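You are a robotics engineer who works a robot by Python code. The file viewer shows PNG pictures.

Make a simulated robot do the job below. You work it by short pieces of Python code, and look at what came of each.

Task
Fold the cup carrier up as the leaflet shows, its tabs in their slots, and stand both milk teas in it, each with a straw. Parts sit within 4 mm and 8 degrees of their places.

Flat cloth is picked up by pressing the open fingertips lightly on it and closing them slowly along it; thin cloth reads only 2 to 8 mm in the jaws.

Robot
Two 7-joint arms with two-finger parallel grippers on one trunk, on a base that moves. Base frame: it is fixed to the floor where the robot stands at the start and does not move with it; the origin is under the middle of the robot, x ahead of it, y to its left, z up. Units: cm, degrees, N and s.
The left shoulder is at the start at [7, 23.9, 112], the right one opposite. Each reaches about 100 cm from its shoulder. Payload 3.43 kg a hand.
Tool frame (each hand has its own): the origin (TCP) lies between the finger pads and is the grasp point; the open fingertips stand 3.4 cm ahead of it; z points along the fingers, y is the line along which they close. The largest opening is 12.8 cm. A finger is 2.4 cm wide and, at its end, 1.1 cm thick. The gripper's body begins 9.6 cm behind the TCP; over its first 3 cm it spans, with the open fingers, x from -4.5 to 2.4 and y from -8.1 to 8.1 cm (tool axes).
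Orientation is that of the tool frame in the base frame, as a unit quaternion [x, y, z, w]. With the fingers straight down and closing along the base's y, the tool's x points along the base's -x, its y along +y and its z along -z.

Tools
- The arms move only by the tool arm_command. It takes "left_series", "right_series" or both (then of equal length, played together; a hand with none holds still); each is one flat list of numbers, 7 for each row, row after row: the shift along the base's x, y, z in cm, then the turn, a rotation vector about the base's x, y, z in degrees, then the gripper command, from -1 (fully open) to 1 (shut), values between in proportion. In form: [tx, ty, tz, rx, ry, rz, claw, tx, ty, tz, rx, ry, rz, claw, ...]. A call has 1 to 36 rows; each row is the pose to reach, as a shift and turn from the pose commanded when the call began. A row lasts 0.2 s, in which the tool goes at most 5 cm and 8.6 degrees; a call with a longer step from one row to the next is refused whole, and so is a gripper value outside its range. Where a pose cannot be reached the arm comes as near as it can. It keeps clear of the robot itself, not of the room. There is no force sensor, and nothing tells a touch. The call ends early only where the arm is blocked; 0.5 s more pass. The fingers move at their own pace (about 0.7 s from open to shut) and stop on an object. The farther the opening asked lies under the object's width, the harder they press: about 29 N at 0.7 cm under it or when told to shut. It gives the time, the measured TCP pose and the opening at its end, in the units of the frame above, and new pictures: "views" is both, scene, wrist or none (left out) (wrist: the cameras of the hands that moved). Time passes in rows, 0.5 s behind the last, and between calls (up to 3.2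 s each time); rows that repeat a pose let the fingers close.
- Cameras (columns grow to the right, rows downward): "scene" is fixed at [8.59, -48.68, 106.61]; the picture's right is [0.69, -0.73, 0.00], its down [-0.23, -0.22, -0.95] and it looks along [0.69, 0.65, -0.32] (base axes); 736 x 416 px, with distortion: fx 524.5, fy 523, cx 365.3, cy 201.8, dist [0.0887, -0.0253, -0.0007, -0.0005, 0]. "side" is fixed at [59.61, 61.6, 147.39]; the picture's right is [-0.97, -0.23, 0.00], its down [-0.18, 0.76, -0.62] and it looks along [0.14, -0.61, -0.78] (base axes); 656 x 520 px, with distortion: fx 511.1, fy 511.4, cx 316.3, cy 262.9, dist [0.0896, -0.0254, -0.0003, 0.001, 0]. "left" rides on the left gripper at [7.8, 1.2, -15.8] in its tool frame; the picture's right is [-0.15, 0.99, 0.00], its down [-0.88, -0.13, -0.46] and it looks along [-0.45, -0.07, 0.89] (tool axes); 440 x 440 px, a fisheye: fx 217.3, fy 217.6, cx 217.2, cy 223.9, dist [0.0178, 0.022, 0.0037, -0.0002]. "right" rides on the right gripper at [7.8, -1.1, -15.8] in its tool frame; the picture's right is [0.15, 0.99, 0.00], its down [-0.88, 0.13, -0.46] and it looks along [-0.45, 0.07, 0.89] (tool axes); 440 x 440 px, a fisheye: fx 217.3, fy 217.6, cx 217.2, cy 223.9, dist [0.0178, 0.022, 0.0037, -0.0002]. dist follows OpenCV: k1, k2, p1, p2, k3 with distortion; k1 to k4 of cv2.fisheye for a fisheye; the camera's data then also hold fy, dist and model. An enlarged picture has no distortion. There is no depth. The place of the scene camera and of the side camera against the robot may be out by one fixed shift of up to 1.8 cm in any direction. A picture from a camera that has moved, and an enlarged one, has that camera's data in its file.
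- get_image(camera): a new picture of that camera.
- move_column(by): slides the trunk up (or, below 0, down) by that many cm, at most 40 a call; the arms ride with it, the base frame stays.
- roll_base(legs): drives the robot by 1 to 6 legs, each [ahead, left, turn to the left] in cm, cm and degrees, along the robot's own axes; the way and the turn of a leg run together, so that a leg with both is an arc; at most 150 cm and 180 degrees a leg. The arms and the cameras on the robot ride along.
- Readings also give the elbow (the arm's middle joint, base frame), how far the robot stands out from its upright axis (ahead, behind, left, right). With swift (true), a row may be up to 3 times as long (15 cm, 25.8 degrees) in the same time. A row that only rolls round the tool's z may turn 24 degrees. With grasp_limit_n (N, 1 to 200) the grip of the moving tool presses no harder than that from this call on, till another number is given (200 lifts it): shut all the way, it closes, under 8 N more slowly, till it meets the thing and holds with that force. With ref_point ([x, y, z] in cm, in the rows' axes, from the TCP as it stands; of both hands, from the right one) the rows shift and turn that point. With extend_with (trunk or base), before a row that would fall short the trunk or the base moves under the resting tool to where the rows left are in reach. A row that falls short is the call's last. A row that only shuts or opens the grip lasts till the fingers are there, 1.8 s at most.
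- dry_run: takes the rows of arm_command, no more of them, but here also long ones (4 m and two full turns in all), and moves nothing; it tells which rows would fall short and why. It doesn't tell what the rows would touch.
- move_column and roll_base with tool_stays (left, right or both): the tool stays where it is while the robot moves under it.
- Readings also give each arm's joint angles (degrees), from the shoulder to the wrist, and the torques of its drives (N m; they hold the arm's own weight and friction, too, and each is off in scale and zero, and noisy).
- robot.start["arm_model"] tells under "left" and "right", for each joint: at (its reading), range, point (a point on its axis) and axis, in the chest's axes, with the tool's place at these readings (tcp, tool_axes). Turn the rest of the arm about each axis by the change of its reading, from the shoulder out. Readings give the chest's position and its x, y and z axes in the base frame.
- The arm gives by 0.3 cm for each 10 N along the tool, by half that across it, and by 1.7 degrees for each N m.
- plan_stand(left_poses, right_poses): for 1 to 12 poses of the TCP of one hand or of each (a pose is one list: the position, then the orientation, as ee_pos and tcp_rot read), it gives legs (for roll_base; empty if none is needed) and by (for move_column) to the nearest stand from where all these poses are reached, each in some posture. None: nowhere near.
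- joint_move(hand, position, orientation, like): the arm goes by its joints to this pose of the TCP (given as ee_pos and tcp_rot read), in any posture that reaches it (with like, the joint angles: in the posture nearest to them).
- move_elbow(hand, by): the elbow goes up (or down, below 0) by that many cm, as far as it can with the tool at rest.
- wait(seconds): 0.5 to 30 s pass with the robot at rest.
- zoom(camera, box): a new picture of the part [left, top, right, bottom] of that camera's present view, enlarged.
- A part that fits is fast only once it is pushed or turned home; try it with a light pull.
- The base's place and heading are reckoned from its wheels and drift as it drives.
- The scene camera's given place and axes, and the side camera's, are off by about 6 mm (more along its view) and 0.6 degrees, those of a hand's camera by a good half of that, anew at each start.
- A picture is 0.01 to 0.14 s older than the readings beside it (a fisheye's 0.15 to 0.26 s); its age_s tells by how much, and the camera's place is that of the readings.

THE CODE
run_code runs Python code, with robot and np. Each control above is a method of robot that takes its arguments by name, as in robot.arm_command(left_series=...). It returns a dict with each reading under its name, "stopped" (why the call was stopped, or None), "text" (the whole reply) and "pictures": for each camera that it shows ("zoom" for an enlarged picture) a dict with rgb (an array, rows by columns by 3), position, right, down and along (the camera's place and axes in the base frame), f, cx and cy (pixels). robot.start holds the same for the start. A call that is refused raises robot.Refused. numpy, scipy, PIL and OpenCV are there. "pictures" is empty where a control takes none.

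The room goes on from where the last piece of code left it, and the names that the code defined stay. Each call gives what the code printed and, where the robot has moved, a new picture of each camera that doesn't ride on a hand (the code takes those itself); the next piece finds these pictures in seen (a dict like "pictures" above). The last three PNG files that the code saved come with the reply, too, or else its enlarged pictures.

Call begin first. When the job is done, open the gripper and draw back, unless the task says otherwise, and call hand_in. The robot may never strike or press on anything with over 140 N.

Request:
begin()

```text
The code runs in /workdir/runs/start0.
clock: 0.0
left_ee_pos: [52.68, 26.15, 99.27]
left_tcp_rot: [0.0, 1.0, 0.0, 0.0]
left_finger_gap: 12.81
left_joint angles: [80.4, 46.8, -58.0, 116.3, 95.1, -115.2, 68.7]
left_joint torques: [21.39, 0.42, 8.87, -0.75, -0.05, -0.11, 0.19]
left_elbow: [38.2, 53.46, 108.37]
right_ee_pos: [47.98, -20.47, 104.84]
right_tcp_rot: [0.0, 1.0, 0.0, 0.0]
right_finger_gap: 12.79
right_joint angles: [89.7, 41.2, -60.1, 121.3, -73.9, 115.1, -96.4]
right_joint torques: [21.29, 0.79, 5.82, -1.65, 0.06, 0.06, 0.09]
right_elbow: [41.24, -50.19, 113.3]
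trunk travel left (down, up): [-60.0, 34.0]
robot x, y, heading: [0.14, -0.07, -0.0]
stands out: [57.9, 29.9, 61.6, 58.2]
chest position: [0.41, 0.13, 111.97]
chest axes: [[1.0, 0.0, -0.004], [0.0, 1.0, -0.0002], [0.004, 0.0002, 1.0]]
at 0 s; pictures: scene, side
```

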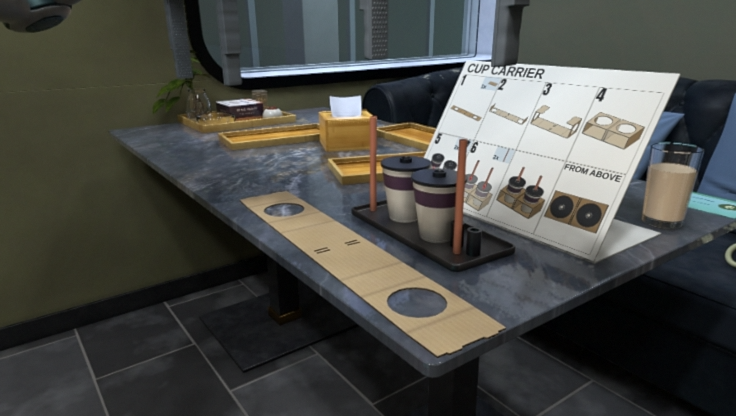

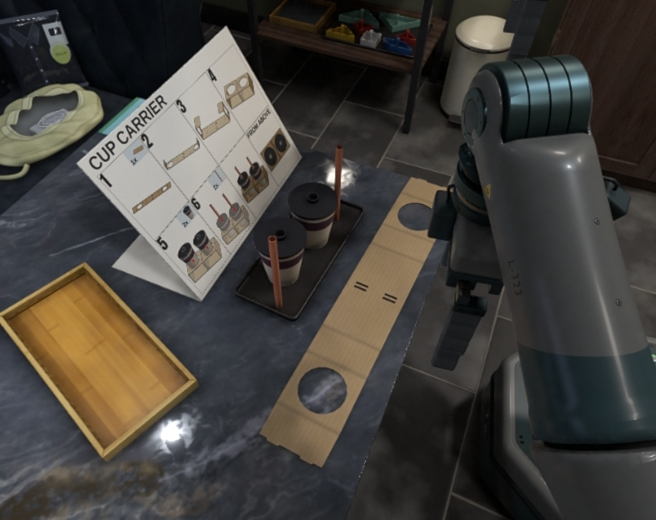

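```python
from PIL import Image
print(robot.start.keys())
def save(p,name):
    Image.fromarray(p['rgb']).save(name)
r=robot.zoom(camera='scene',box=[420,50,690,270]); save(r['pictures']['zoom'],'a.png')
print({k:v for k,v in r['pictures']['zoom'].items() if k!='rgb'}, r['pictures']['zoom']['rgb'].shape)
r=robot.zoom(camera='side',box=[70,20,320,310]); save(r['pictures']['zoom'],'b.png')
r=robot.zoom(camera='side',box=[220,130,480,480]); save(r['pictures']['zoom'],'c.png')
print(robot.start['arm_model'])
```

```text
dict_keys(['stopped', 'text', 'clock', 'left_ee_pos', 'left_tcp_rot', 'left_finger_gap', 'left_joint angles', 'left_joint torques', 'left_elbow', 'right_ee_pos', 'right_tcp_rot', 'right_finger_gap', 'right_joint angles', 'right_joint torques', 'right_elbow', 'trunk travel left (down, up)', 'robot x, y, heading', 'stands out', 'chest position', 'chest axes', 'pictures', 'arm_model'])
{'position': array([  8.59, -48.68, 106.61]), 'right': array([ 0.6879, -0.7258,  0.    ]), 'down': array([-0.2306, -0.2185, -0.9482]), 'along': array([ 0.6882,  0.6522, -0.3177]), 'f': 995.3, 'cx': 22.4, 'cy': 286.4, 'age_s': 0.096} (416, 736, 3)
{'left': {'at': [80.37, 46.84, -57.98, 116.29, 95.1, -115.2, 68.7], 'range': [[-66.0, 170.0], [-23.0, 147.0], [-147.0, 147.0], [2.0, 144.0], [-164.0, 164.0], [-115.0, 115.0], [-172.0, 172.0]], 'point': [[6.55, 16.31, 0.07], [6.55, 23.92, 0.07], [15.22, 33.3, -1.37], [37.74, 53.28, -3.33], [44.23, 45.5, 1.56], [51.68, 26.2, 11.35], [51.72, 26.2, 5.85]], 'axis': [[0.0, -1.0, -0.0002], [0.1633, -0.0002, 0.9866], [-0.6748, -0.7295, 0.1115], [0.2432, -0.3625, -0.8997], [-0.3258, 0.8431, -0.4278], [-0.9316, -0.3633, -0.0066], [-0.0069, -0.0003, 1.0]], 'slides': [False, False, False, False, False, False, False], 'tcp': [51.85, 26.2, -12.25], 'tool_axes':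 [[-1.0, -0.0002, -0.0069], [-0.0002, 1.0, 0.0003], [0.0069, 0.0003, -1.0]]}, 'right': {'at': [89.73, 41.23, -60.15, 121.28, -73.89, 115.13, -96.39], 'range': [[-66.0, 170.0], [-23.0, 147.0], [-147.0, 147.0], [2.0, 144.0], [-164.0, 164.0], [-115.0, 115.0], [-172.0, 172.0]], 'point': [[6.55, -16.35, 0.06], [6.55, -23.97, 0.06], [16.22, -32.44, 0.05], [40.64, -50.07, 1.65], [44.76, -41.12, 7.07], [47.02, -20.52, 16.81], [47.05, -20.52, 11.31]], 'axis': [[0.0, -1.0, -0.0002], [-0.0008, 0.0002, -1.0], [0.7521, -0.6591, -0.0007], [-0.3274, -0.3745, 0.8675], [0.0984, 0.8996, 0.4255], [-0.9937, 0.1118, -0.0068], [0.0068, 0.0001, -1.0]], 'slides': [False, False, False, False, False, False, False], 'tcp': [47.18, -20.52, -6.79], 'tool_axes': [[-1.0, 0.0005, -0.0068], [0.0005, 1.0, 0.0001], [0.0068, 0.0001, -1.0]]}}
at 0 s; pictures: a.png, b.png, c.png
```

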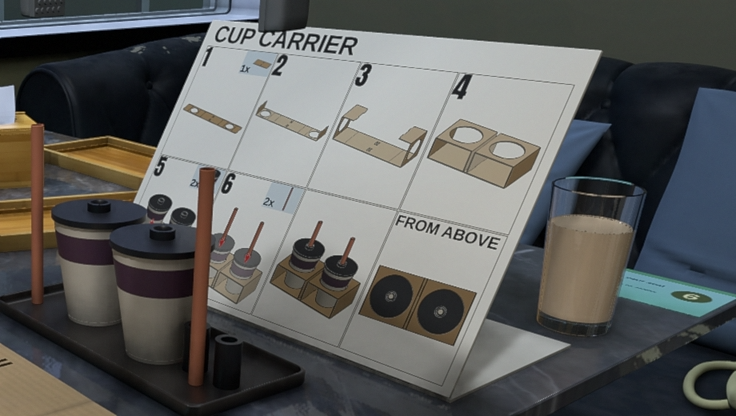

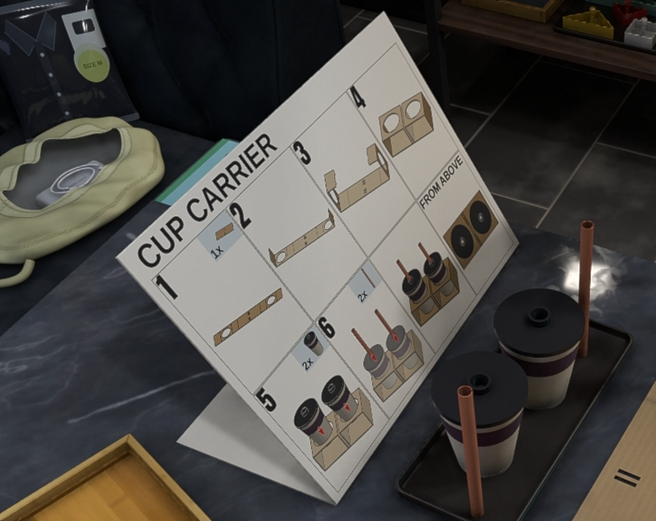

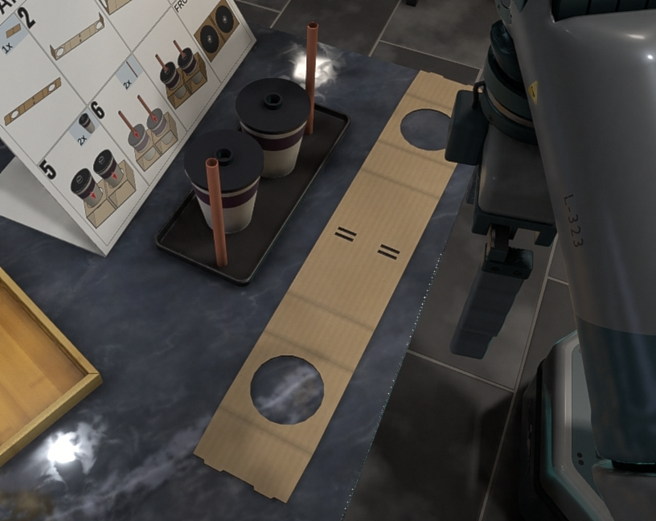

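```python
r=robot.zoom(camera='scene',box=[445,72,545,140]); save(r['pictures']['zoom'],'a.png')
r=robot.zoom(camera='scene',box=[525,82,665,162]); save(r['pictures']['zoom'],'b.png')
r=robot.zoom(camera='scene',box=[480,150,630,250]); save(r['pictures']['zoom'],'c.png')
```

```text
at 0 s; pictures: a.png, b.png, c.png
```

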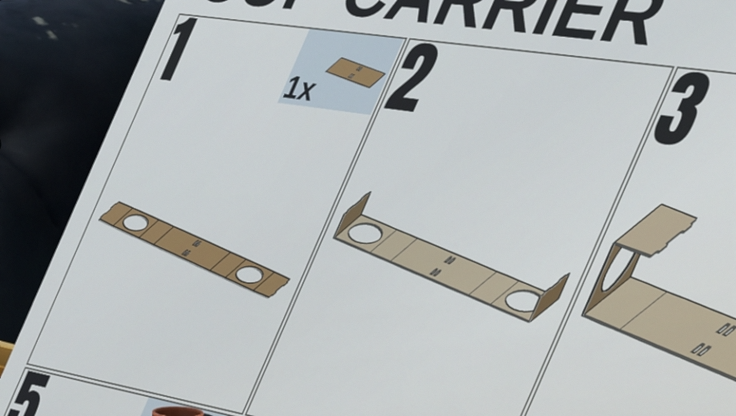

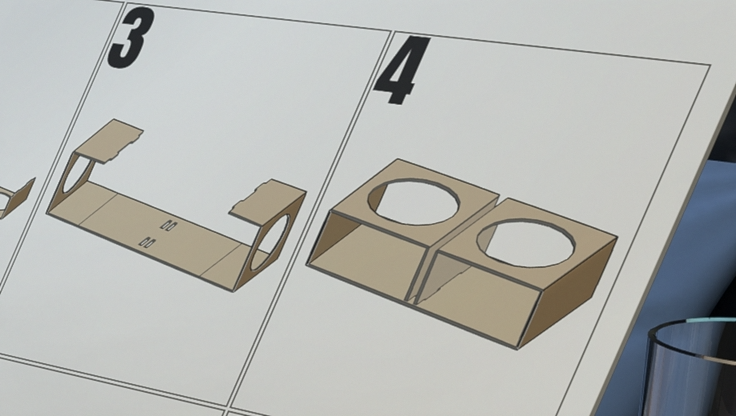

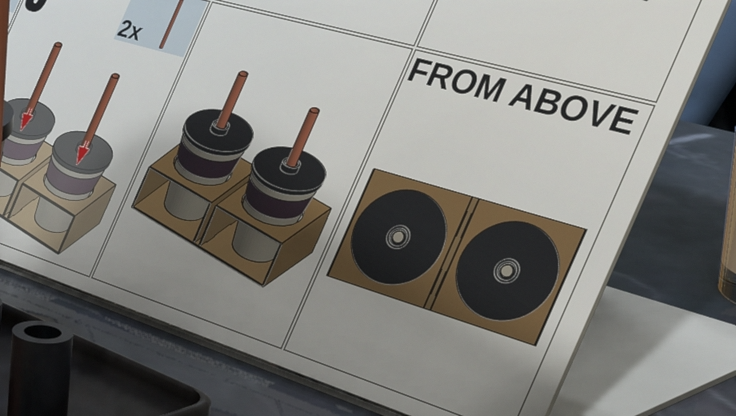

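```python
r=robot.get_image(camera='left'); save(r['pictures']['left'],'a.png'); L0=r['pictures']['left']
print({k:v for k,v in L0.items() if k!='rgb'})
r=robot.get_image(camera='right'); save(r['pictures']['right'],'b.png'); R0=r['pictures']['right']
print({k:v for k,v in R0.items() if k!='rgb'})
r=robot.zoom(camera='side',box=[150,60,270,200]); save(r['pictures']['zoom'],'c.png')
print({k:v for k,v in robot.start['pictures']['scene'].items() if k!='rgb'})
```

```text
{'position': array([ 44.87,  27.5 , 114.99]), 'right': array([0.1462, 0.9892, 0.    ]), 'down': array([ 0.8817, -0.1303,  0.4536]), 'along': array([ 0.4487, -0.0663, -0.8912]), 'f': 217.3, 'cx': 217.2, 'cy': 223.9, 'fy': 217.6, 'dist': array([ 0.0178,  0.022 ,  0.0037, -0.0002]), 'model': 'fisheye', 'age_s': 0.232}
{'position': array([ 40.27, -21.6 , 120.61]), 'right': array([-1.464e-01,  9.892e-01,  5.000e-04]), 'down': array([0.8816, 0.1302, 0.4536]), 'along': array([ 0.4488,  0.0668, -0.8912]), 'f': 217.3, 'cx': 217.2, 'cy': 223.9, 'fy': 217.6, 'dist': array([ 0.0178,  0.022 ,  0.0037, -0.0002]), 'model': 'fisheye', 'age_s': 0.237}
{'position': array([  8.59, -48.68, 106.61]), 'right': array([ 0.6879, -0.7258,  0.    ]), 'down': array([-0.2306, -0.2185, -0.9482]), 'along': array([ 0.6882,  0.6522, -0.3177]), 'f': 524.5, 'cx': 365.3, 'cy': 201.8, 'fy': 523.0, 'dist': array([ 0.0887, -0.0253, -0.0007, -0.0005,  0.    ]), 'model': 'radial', 'age_s': 0.096}
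at 0 s; pictures: a.png, b.png, c.png
```

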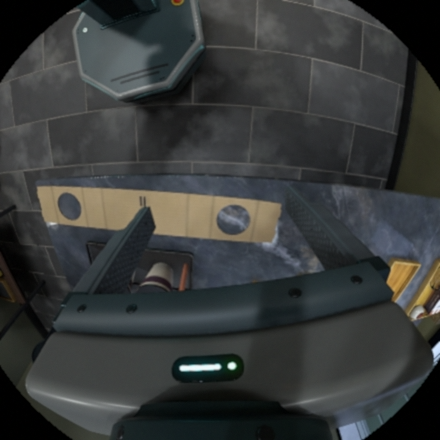

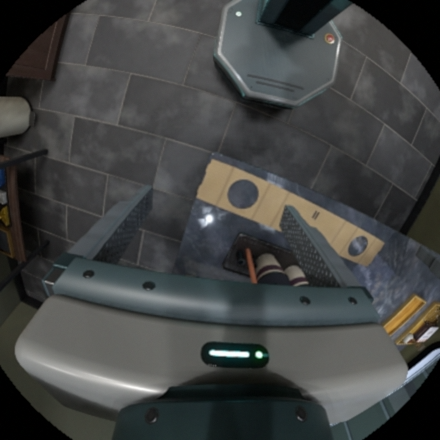

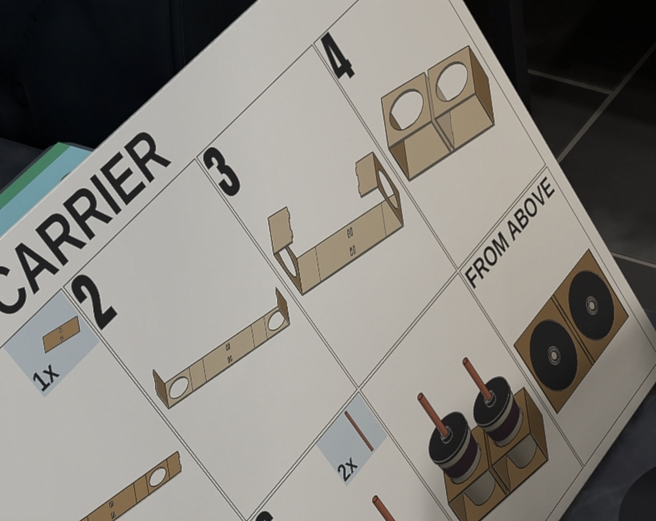

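```python
import cv2
from scipy.spatial.transform import Rotation as Rot
from scipy.optimize import least_squares
np.set_printoptions(precision=2,suppress=True,linewidth=150)
def K_(p): return np.array([[p['f'],0,p['cx']],[0,p.get('fy',p['f']),p['cy']],[0,0,1.]])
def Rc(p): return np.array([p['right'],p['down'],p['along']])
def ray(p,uv):
    uv=np.array(uv,float).reshape(-1,1,2)
    m=p.get('model')
    if m=='fisheye': n=cv2.fisheye.undistortPoints(uv,K_(p),np.array(p['dist'],float)).reshape(-1,2)
    elif m=='radial': n=cv2.undistortPoints(uv,K_(p),np.array(p['dist'],float)).reshape(-1,2)
    else: n=(uv.reshape(-1,2)-[p['cx'],p['cy']])/[p['f'],p.get('fy',p['f'])]
    d=np.c_[n,np.ones(len(n))]@Rc(p)
    return d/np.linalg.norm(d,axis=1)[:,None]
def proj(p,X):
    X=np.array(X,float).reshape(-1,3)
    c=(X-p['position'])@Rc(p).T
    m=p.get('model')
    if m=='fisheye':
        r=np.hypot(c[:,0],c[:,1])+1e-12; th=np.arctan2(r,c[:,2]); k=p['dist']
        td=th*(1+k[0]*th**2+k[1]*th**4+k[2]*th**6+k[3]*th**8)
        n=c[:,:2]*(td/r)[:,None]
    else:
        n=c[:,:2]/c[:,2:3]
        if m=='radial':
            k=p['dist']; r2=(n**2).sum(1); x,y=n[:,0],n[:,1]
            f=1+k[0]*r2+k[1]*r2**2
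            n=np.c_[x*f+2*k[2]*x*y+k[3]*(r2+2*x*x), y*f+k[2]*(r2+2*y*y)+2*k[3]*x*y]
    return n*[p['f'],p.get('fy',p['f'])]+[p['cx'],p['cy']]
def onz(p,uv,z):
    d=ray(p,uv); t=(z-p['position'][2])/d[:,2]
    return p['position']+d*t[:,None]
def tri(obs):
    A=np.zeros((3,3));b=np.zeros(3);L=[]
    for p,uv in obs:
        d=ray(p,uv)[0]; M=np.eye(3)-np.outer(d,d); A+=M; b+=M@p['position']; L.append((M,p['position']))
    X=np.linalg.solve(A,b)
    return X,[round(float(np.linalg.norm(M@(X-o))),2) for M,o in L]
def ortho(p,z,x0,x1,y0,y1,s=10):
    # picture: right = -y, down = -x
    ys=np.arange(y1,y0,-1/s); xs=np.arange(x1,x0,-1/s)
    Y,X=np.meshgrid(ys,xs)
    uv=proj(p,np.c_[X.ravel(),Y.ravel(),np.full(X.size,z)]).astype(np.float32)
    return cv2.remap(p['rgb'],uv[:,0].reshape(X.shape),uv[:,1].reshape(X.shape),cv2.INTER_CUBIC)
S0=robot.start['pictures']['scene']; D0=robot.start['pictures']['side']
for nm,o in dict(
 farL=[(S0,(240,199)),(D0,(323,466)),(L0,(281,203))],
 farR=[(S0,(285,191)),(D0,(261,434)),(L0,(273,243))],
 nearL=[(S0,(437,356)),(L0,(37,186)),(R0,(212,158))],
 nearR=[(S0,(505,327)),(D0,(411,178)),(R0,(196,197))],
 holeL=[(S0,(283,209.5)),(D0,(322,390)),(L0,(233,219)),(R0,(358,245))],
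 holeR=[(S0,(417,302)),(D0,(415,216)),(L0,(69,206)),(R0,(243,194))],
 cupL=[(S0,(406,159)),(D0,(279,233))],
 cupR=[(S0,(439,172)),(D0,(313,196))],
 strawL=[(S0,(373,117)),(D0,(272,238))],
 strawR=[(S0,(463,140)),(D0,(339,146))],
 ).items():
    print(nm,*tri(o))
```

```text
farL [63.8  38.82 73.1 ] [0.62, 0.4, 0.75]
farR [73.58 36.69 73.06] [0.54, 0.3, 0.67]
nearL [ 49.04 -20.85  71.98] [0.74, 0.73, 0.79]
nearR [ 58.68 -23.63  72.8 ] [0.43, 0.44, 0.64]
holeL [66.32 27.62 72.08] [1.28, 0.47, 0.56, 1.29]
holeR [ 56.51 -12.42  72.18] [0.76, 0.53, 0.94, 0.84]
cupL [78.74  8.05 84.37] [0.1, 0.1]
cupR [75.28 -1.56 84.49] [0.08, 0.08]
strawL [77.48 14.88 91.1 ] [0.16, 0.16]
strawR [72.13 -7.72 91.06] [0.02, 0.02]
at 0 s; pictures: none, as the robot has not moved
```

```python
r=robot.zoom(camera='scene',box=[355,265,515,365]); Z1=r['pictures']['zoom']; save(Z1,'a.png')
r=robot.zoom(camera='side',box=[250,350,380,475]); Z2=r['pictures']['zoom']; save(Z2,'b.png')
r=robot.zoom(camera='side',box=[325,250,425,330]); Z3=r['pictures']['zoom']; save(Z3,'c.png')
```

```text
at 0 s; pictures: a.png, b.png, c.png
```

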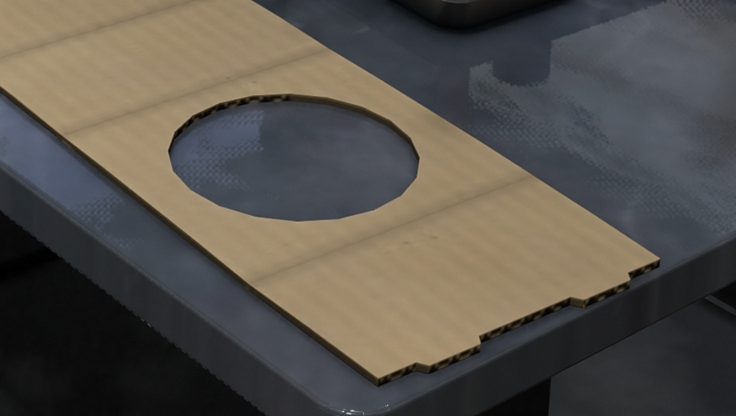

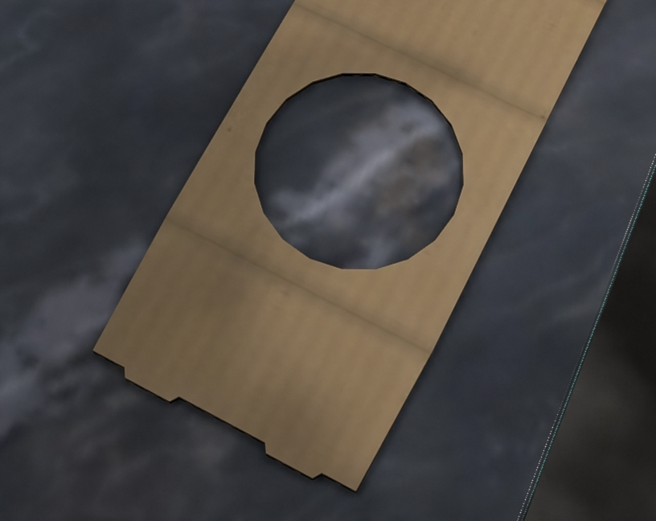

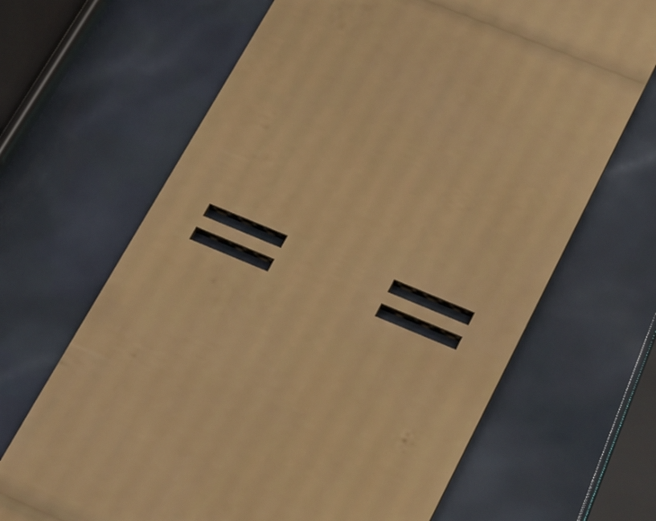

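```python
def grid(im,x0,x1,y0,y1,s,step=5):
    im=im.copy()
    for x in np.arange(np.ceil(x0/step)*step,x1,step):
        r=int((x1-x)*s); cv2.line(im,(0,r),(8,r),(255,255,0),1); cv2.putText(im,'%g'%x,(10,r+4),0,0.35,(255,255,0),1)
    for y in np.arange(np.ceil(y0/step)*step,y1,step):
        c=int((y1-y)*s); cv2.line(im,(c,0),(c,8),(255,255,0),1); cv2.putText(im,'%g'%y,(c-6,20),0,0.35,(255,255,0),1)
    return im
B=(40,105,-35,55)
a=grid(ortho(D0,72.6,*B,s=10),*B,10); b=grid(ortho(S0,72.6,*B,s=10),*B,10)
Image.fromarray(a).save('a.png');Image.fromarray(b).save('b.png')
```

```text
at 0 s; pictures: a.png, b.png
```

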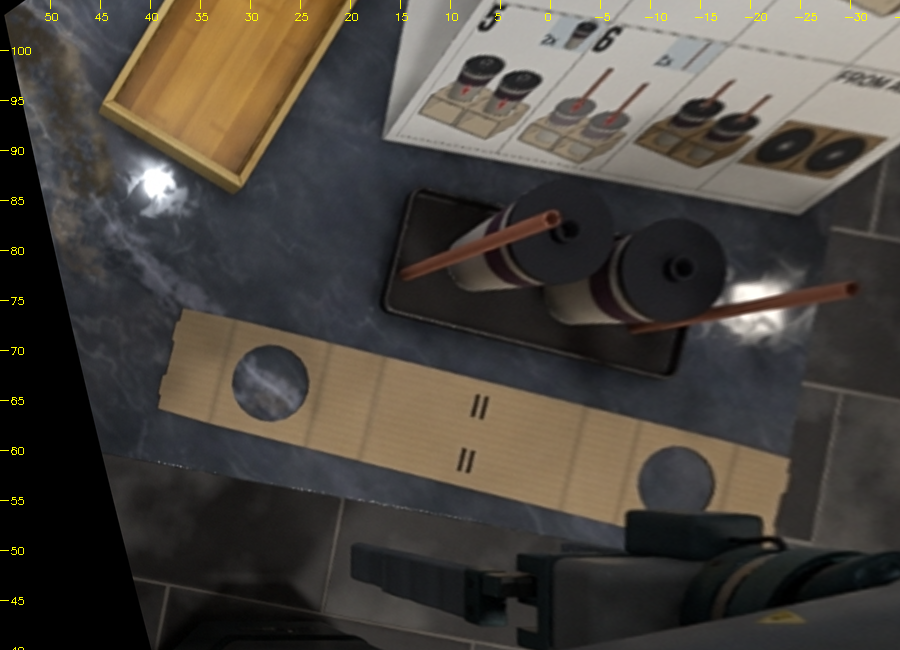

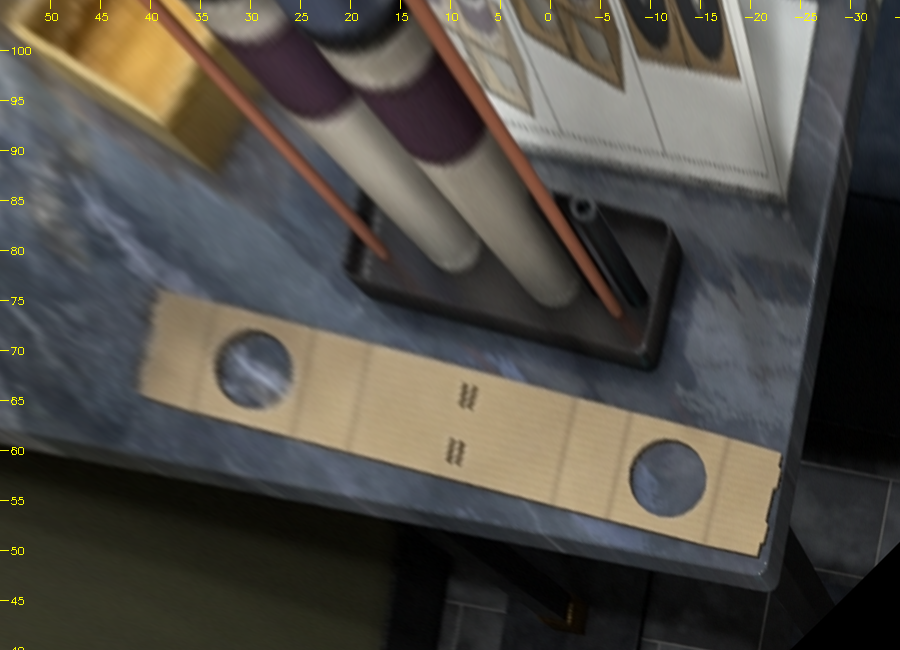

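```python
st=dict(robot.start)
def meas(h): return np.array(st[h+'_ee_pos'],float),Rot.from_quat(st[h+'_tcp_rot'])
cmd={h:meas(h) for h in('left','right')}; grip={'left':-1.,'right':-1.}
def sync(*hs):
    for h in hs or ('left','right'): cmd[h]=meas(h)
def upd(r):
    for k,v in r.items():
        if k not in('pictures',): st[k]=v
    return r
def gap2g(w): return float(np.clip(1-2*w/12.8,-1,1))
def interp(a,b,step=4.,ang=7.):
    dp=b[0]-a[0]; dr=(b[1]*a[1].inv()).as_rotvec()
    n=max(1,int(np.ceil(np.linalg.norm(dp)/step)),int(np.ceil(np.degrees(np.linalg.norm(dr))/ang)))
    return [(a[0]+dp*k/n,Rot.from_rotvec(dr*k/n)*a[1]) for k in range(1,n+1)]
def rows(h,poses,g):
    p0,R0_=cmd[h]; out=[]
    for p,R in poses: out+=[*map(float,p-p0),*map(float,np.degrees((R*R0_.inv()).as_rotvec())),float(g)]
    return out
def play(paths,g=None,views='none',**kw):
    # paths: {hand:[(p,R),...]}
    n=max(len(v) for v in paths.values())
    paths={h:list(v)+[v[-1]]*(n-len(v)) for h,v in paths.items()}
    if g is not None:
        for h in paths: grip[h]=g[h] if isinstance(g,dict) else g
    for i in range(0,n,36):
        a={h+'_series':rows(h,v[i:i+36],grip[h]) for h,v in paths.items()}
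        r=upd(robot.arm_command(views=views,**a,**kw))
        for h,v in paths.items(): cmd[h]=v[i:i+36][-1]
        if r['stopped']:
            print('STOPPED',r['stopped']); print(r['text']); sync(*paths.keys()); raise RuntimeError('stopped')
    return r
def path(h,wps,step=4.,ang=7.):
    out=[];a=cmd[h]
    for b in wps:
        b=(np.array(b[0],float),b[1]); out+=interp(a,b,step,ang); a=b
    return out
def go(h,*wps,g=None,step=4.,ang=7.,**kw):
    r=play({h:path(h,wps,step,ang)},g,**kw); return r
def err(h):
    p,R=meas(h); return p-cmd[h][0],np.degrees((R*cmd[h][1].inv()).as_rotvec())
def show(h): print(h,'pos',meas(h)[0],'err',*err(h),'gap',st[h+'_finger_gap'],'q',st[h+'_joint angles'],'elbow',st[h+'_elbow'])
def dry(h,*wps):
    r=robot.dry_run(**{h+'_series':rows(h,[(np.array(p,float),R) for p,R in wps],grip[h])}); return r['text']
O=np.array([62.2,8.5,72.6]); psi=-14.
Zv=np.array([0,0,1.])
def axes(): 
    a=np.radians(psi); return np.array([np.cos(a),np.sin(a),0]),np.array([-np.sin(a),np.cos(a),0])
def W(u,v,z):
    U,V=axes(); return O+U*u+V*v+Zv*z
def Bc(X):
    U,V=axes(); return (np.array(X)-O)@np.array([U,V,Zv]).T
def RT(cam,tilt=0):
    # pinch across the blank; cam=+1 camera on +v side; tilt>0: body leans to +v
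    U,V=axes(); R=Rot.from_matrix(np.array([cam*V,cam*U,-Zv]).T)
    return Rot.from_rotvec(-U*np.radians(tilt))*R
for h,s in(('left',1),('right',-1)):
  for cam in(1,-1):
    print(h,cam,dry(h,(W(0,s*28,20),RT(cam)),(W(0,s*28,4),RT(cam)),(W(0,s*24,5),RT(cam,-s*60)),(W(0,s*28,6),RT(cam,s*45)),(W(0,s*3,8),RT(cam,0))))
r=robot.zoom(camera='scene',box=[150,0,270,95]); save(r['pictures']['zoom'],'a.png')
r=robot.zoom(camera='side',box=[410,250,530,380]); save(r['pictures']['zoom'],'b.png')
r=robot.zoom(camera='scene',box=[430,200,520,275]); save(r['pictures']['zoom'],'c.png')
```

```text
left 1 every row is in reach
left -1 every row is in reach
right 1 every row is in reach
right -1 right hand would fall short: row 1, 2, 3, 4, 5 (row 1: joint 7 at its end (1 is at the shoulder); short by 1.9 cm and 10.0 degrees; another posture of the arm reaches the last pose; with extend_with the robot looks for a place from which the rows are in reach)
at 0 s; pictures: scene, side, a.png, b.png, c.png
```

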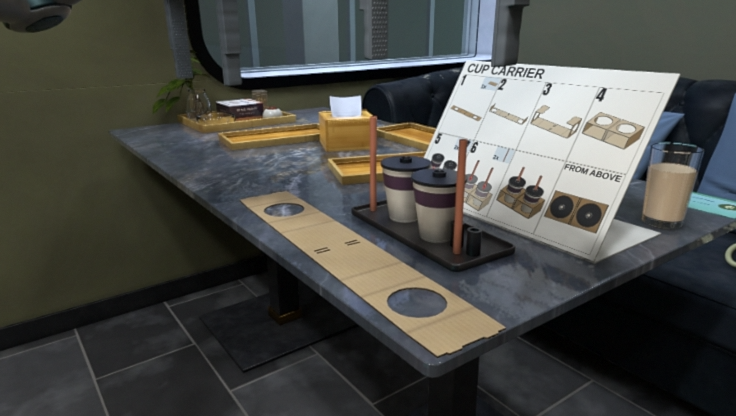

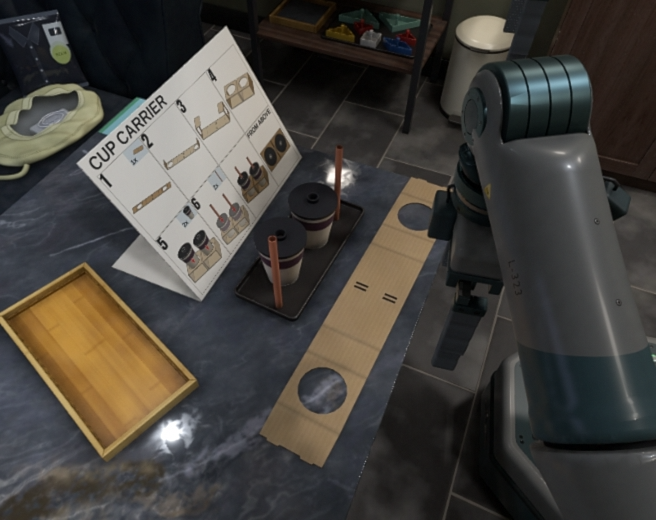

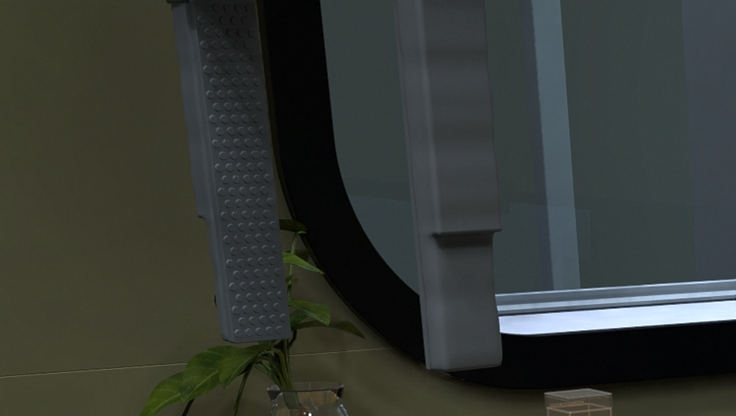

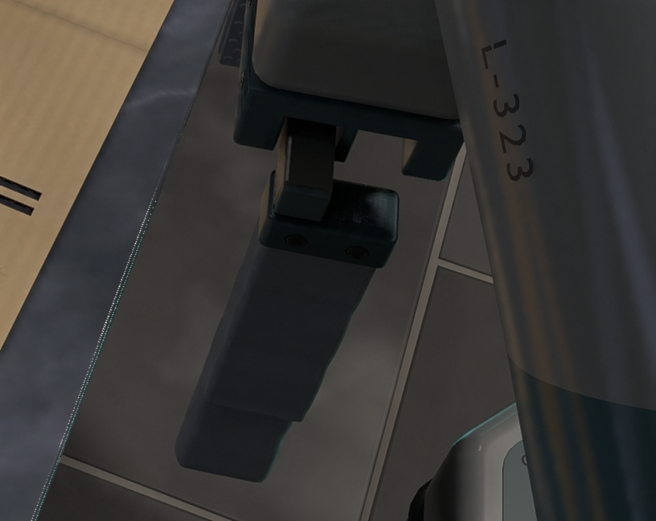

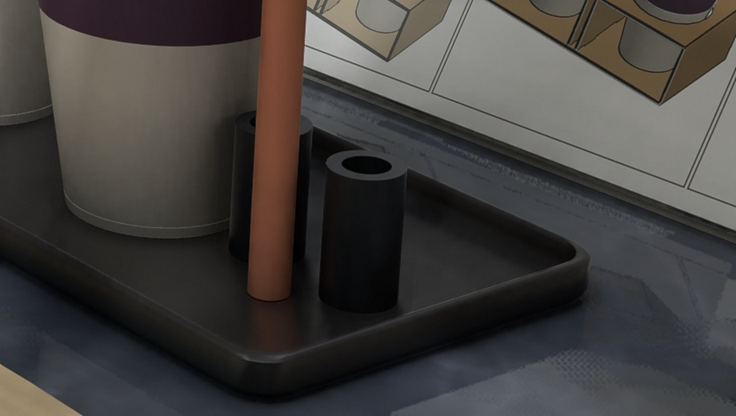

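```python
r=play({'left':path('left',[(W(-2,24,20),RT(1))]),'right':path('right',[(W(-2,-24,20),RT(1))])},views='wrist')
show('left');show('right')
save(r['pictures']['left'],'a.png');save(r['pictures']['right'],'b.png')
print(r['text'])
```

```text
left pos [65.86 32.39 92.64] err [-0.21  0.12  0.04] [ 0.07 -0.09  0.19] gap 12.81 q [85.9, 46.2, -78.1, 89.9, 86.8, -98.8, -60.8] elbow [38.75, 52.67, 111.15]
right pos [ 54.37 -14.38  92.55] err [-0.08 -0.08 -0.05] [0.02 0.16 0.19] gap 12.79 q [93.4, 36.2, -88.9, 113.6, -86.2, 91.5, 1.2] elbow [43.44, -46.73, 115.12]
clock: 4.5
left_ee_pos: [65.86, 32.39, 92.64]
left_tcp_rot: [0.787, 0.617, 0.001, 0.0]
left_finger_gap: 12.81
left_joint angles: [85.9, 46.2, -78.1, 89.9, 86.8, -98.8, -60.8]
left_joint torques: [24.28, -0.83, 10.57, -0.67, -0.01, -0.14, 0.07]
left_elbow: [38.75, 52.67, 111.15]
right_ee_pos: [54.37, -14.38, 92.55]
right_tcp_rot: [0.787, 0.617, -0.001, -0.001]
right_finger_gap: 12.79
right_joint angles: [93.4, 36.2, -88.9, 113.6, -86.2, 91.5, 1.2]
right_joint torques: [24.12, 1.02, 6.64, -1.1, 0.0, 0.19, 0.07]
right_elbow: [43.44, -46.73, 115.12]
left joints allow a turn about the tool's z of: [110.0, -230.0]
right joints allow a turn about the tool's z of: [170.0, -170.0]
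trunk travel left (down, up): [-60.0, 34.0]
robot x, y, heading: [0.14, -0.07, -0.0]
stands out: [74.1, 29.9, 60.7, 53.3]
chest position: [0.59, 0.05, 112.97]
chest axes: [[1.0, 0.0, -0.0045], [0.0, 1.0, -0.0005], [0.0045, 0.0005, 1.0]]
at 5 s; pictures: scene, side, a.png, b.png
```

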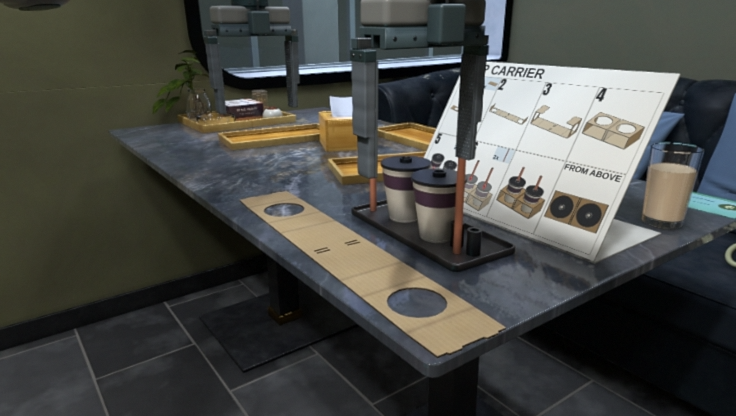

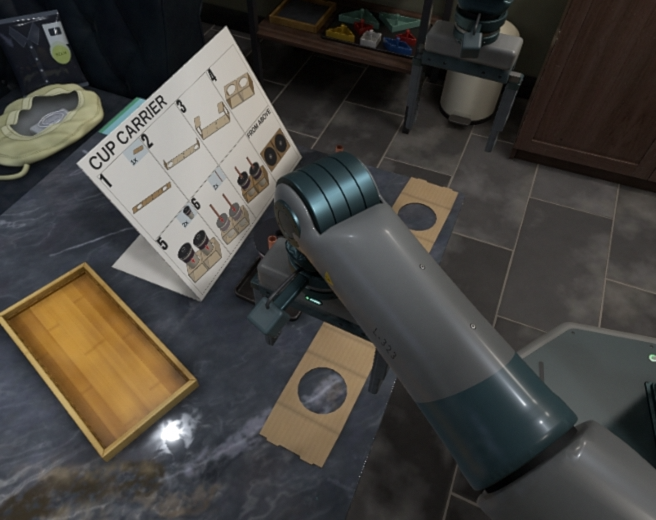

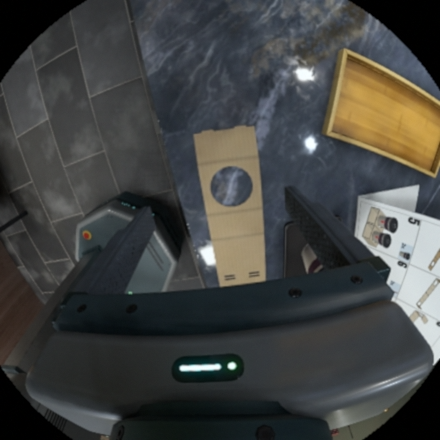

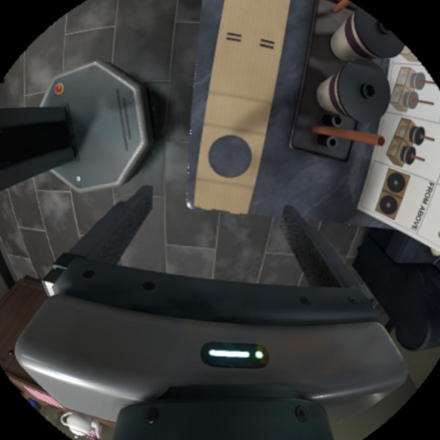

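```python
import time
def cur(cam):
    p=robot.get_image(camera=cam)['pictures'][cam]; p['cam']=cam
    if cam in('left','right'): p['tool']=meas(cam)
    return p
def shot(cam,X,size,base=None):
    # size: cm across at that point
    base=base or (dict(S0) if cam=='scene' else dict(D0) if cam=='side' else cur(cam))
    uv=proj(base,X)[0]; d=np.linalg.norm(np.array(X)-base['position']); H,Wd=base['rgb'].shape[:2]
    hh=size/2/d*base['f']; hw=hh*Wd/H
    cx=np.clip(uv[0],hw,Wd-hw); cy=np.clip(uv[1],hh,H-hh)
    p=robot.zoom(camera=cam,box=[int(cx-hw),int(cy-hh),int(cx+hw),int(cy+hh)])['pictures']['zoom']; p['cam']=cam
    if cam in('left','right'): p['tool']=meas(cam)
    return p
def mosaic(ps,name,nc=3):
    ims=[p['rgb'] if isinstance(p,dict) else p for p in ps]; H=max(i.shape[0] for i in ims); Wd=max(i.shape[1] for i in ims)
    nc=min(nc,len(ims)); M=np.zeros((H*((len(ims)+nc-1)//nc),Wd*nc,3),np.uint8)
    for k,i in enumerate(ims): M[k//nc*H:k//nc*H+i.shape[0],k%nc*Wd:k%nc*Wd+i.shape[1]]=i
    Image.fromarray(M).save(name)
cal=[]
t=time.time()
def survey(h,vs,size=18):
    b=cur(h)
    for v in vs: cal.append(shot(h,W(0,v,0),size,b))
survey('left',[25,12,0]);survey('right',[-25,-12,0])
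for c in('scene','side'):
    for v in (25,0,-25): cal.append(shot(c,W(0,v,0),13 if c=='scene' else 18))
play({'left':path('left',[(W(-3,21,12),RT(1,20))]),'right':path('right',[(W(-3,-33,12),RT(1,-15))])})
survey('left',[25,12,0]);survey('right',[-25,-12,0])
print(time.time()-t)
mosaic(cal[:6]+cal[12:],'a.png',4); mosaic(cal[6:12],'b.png',3)
```

```text
14.431727409362793
at 6 s; pictures: scene, side, a.png
```

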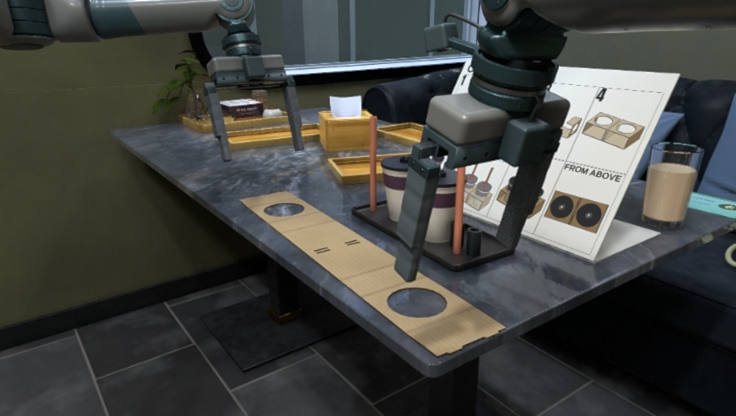

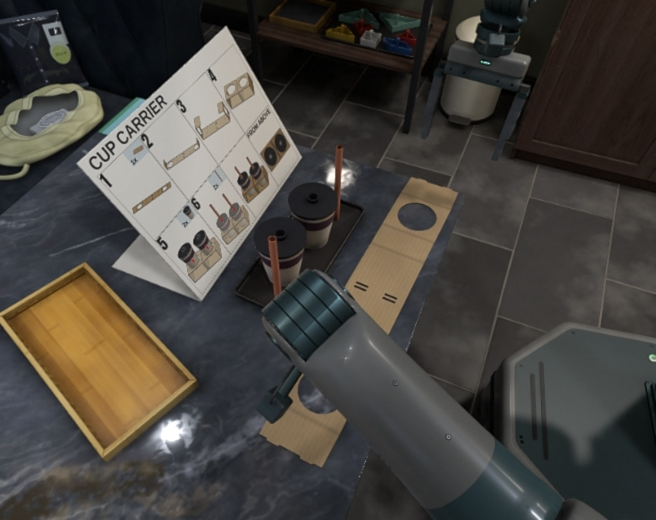

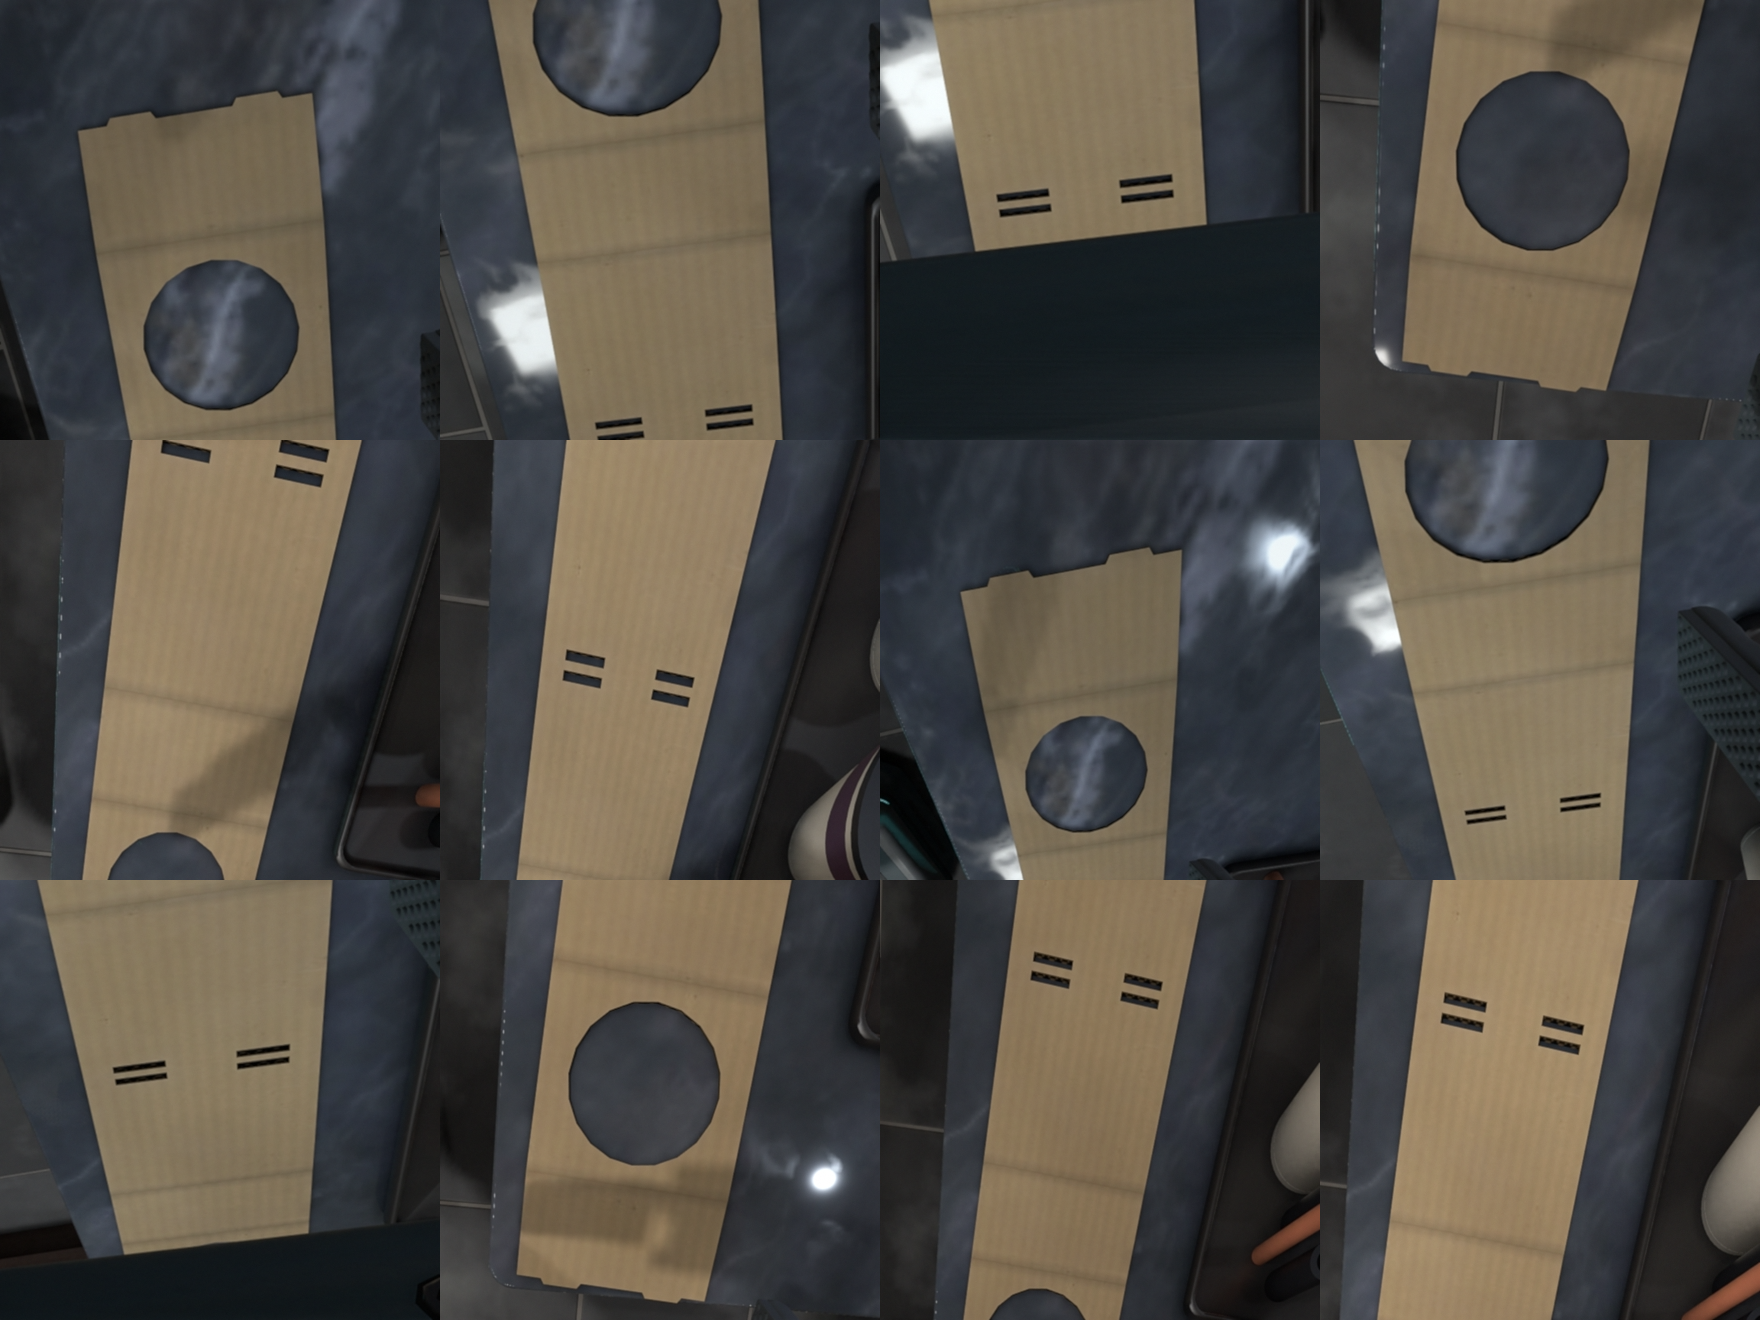

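```python
def RD(yaw=0,back=0,tilt=0):
    # fingers down, camera toward robot; back>0 leans the body toward the robot
    U,V=axes(); R=Rot.from_matrix(np.array([-U,V,-Zv]).T)
    return Rot.from_rotvec(-U*np.radians(tilt))*Rot.from_rotvec(-V*np.radians(back))*Rot.from_rotvec(Zv*np.radians(yaw))*R
play({'left':path('left',[(W(-4,22,13),RD(0,0))]),'right':path('right',[(W(-4,-20,13),RD(0,0))])})
show('left');show('right')
survey('left',[25,12,2]);survey('right',[-25,-12,-2])
play({'left':path('left',[(W(-5,16,12),RD(-10,35,10))]),'right':path('right',[(W(-5,-16,12),RD(10,35,-10))])})
show('left');show('right')
survey('left',[25,12,2]);survey('right',[-25,-12,-2])
play({'left':path('left',[(W(-3,24,13),RD(65,0,0))]),'right':path('right',[(W(-3,-22,13),RD(60,0,0))])})
show('left');show('right')
survey('left',[25,12]);survey('right',[-25,-12,-2])
mosaic(cal[18:],'a.png',6)
```

```text
left pos [63.52 30.99 85.55] err [-0.12  0.18 -0.05] [-0.01 -0.11  0.22] gap 12.81 q [77.2, 47.3, -77.0, 95.7, 81.5, -94.1, 33.3] elbow [37.86, 53.36, 107.57]
right pos [ 53.41 -10.05  85.5 ] err [-0.07 -0.11 -0.1 ] [-0.36 -0.07 -0.02] gap 12.79 q [86.7, 30.5, -92.7, 113.1, -94.7, 87.3, -83.2] elbow [45.31, -42.83, 111.42]
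left pos [60.93 25.37 84.71] err [-0.29  0.14  0.11] [-0.05  0.19  0.07] gap 12.81 q [62.3, 59.9, -71.6, 122.7, 54.3, -62.1, 44.5] elbow [28.84, 59.4, 103.37]
right pos [53.45 -5.85 84.68] err [-0.03 -0.03  0.08] [ 0.17  0.04 -0.14] gap 12.79 q [84.8, 23.7, -103.2, 131.8, -138.0, 94.7, -62.0] elbow [47.36, -38.35, 109.56]
left pos [64.91 32.5  85.49] err [-0.19 -0.01 -0.11] [-0.2   0.16  0.08] gap 12.81 q [72.4, 46.1, -68.0, 92.0, 78.1, -99.2, 93.5] elbow [37.91, 52.57, 104.67]
right pos [ 53.94 -12.08  85.62] err [-0.03  0.04  0.02] [0.21 0.09 0.26] gap 12.79 q [96.8, 32.1, -105.1, 113.4, -89.2, 76.9, -145.7] elbow [44.92, -43.85, 117.23]
at 14 s; pictures: scene, side
```

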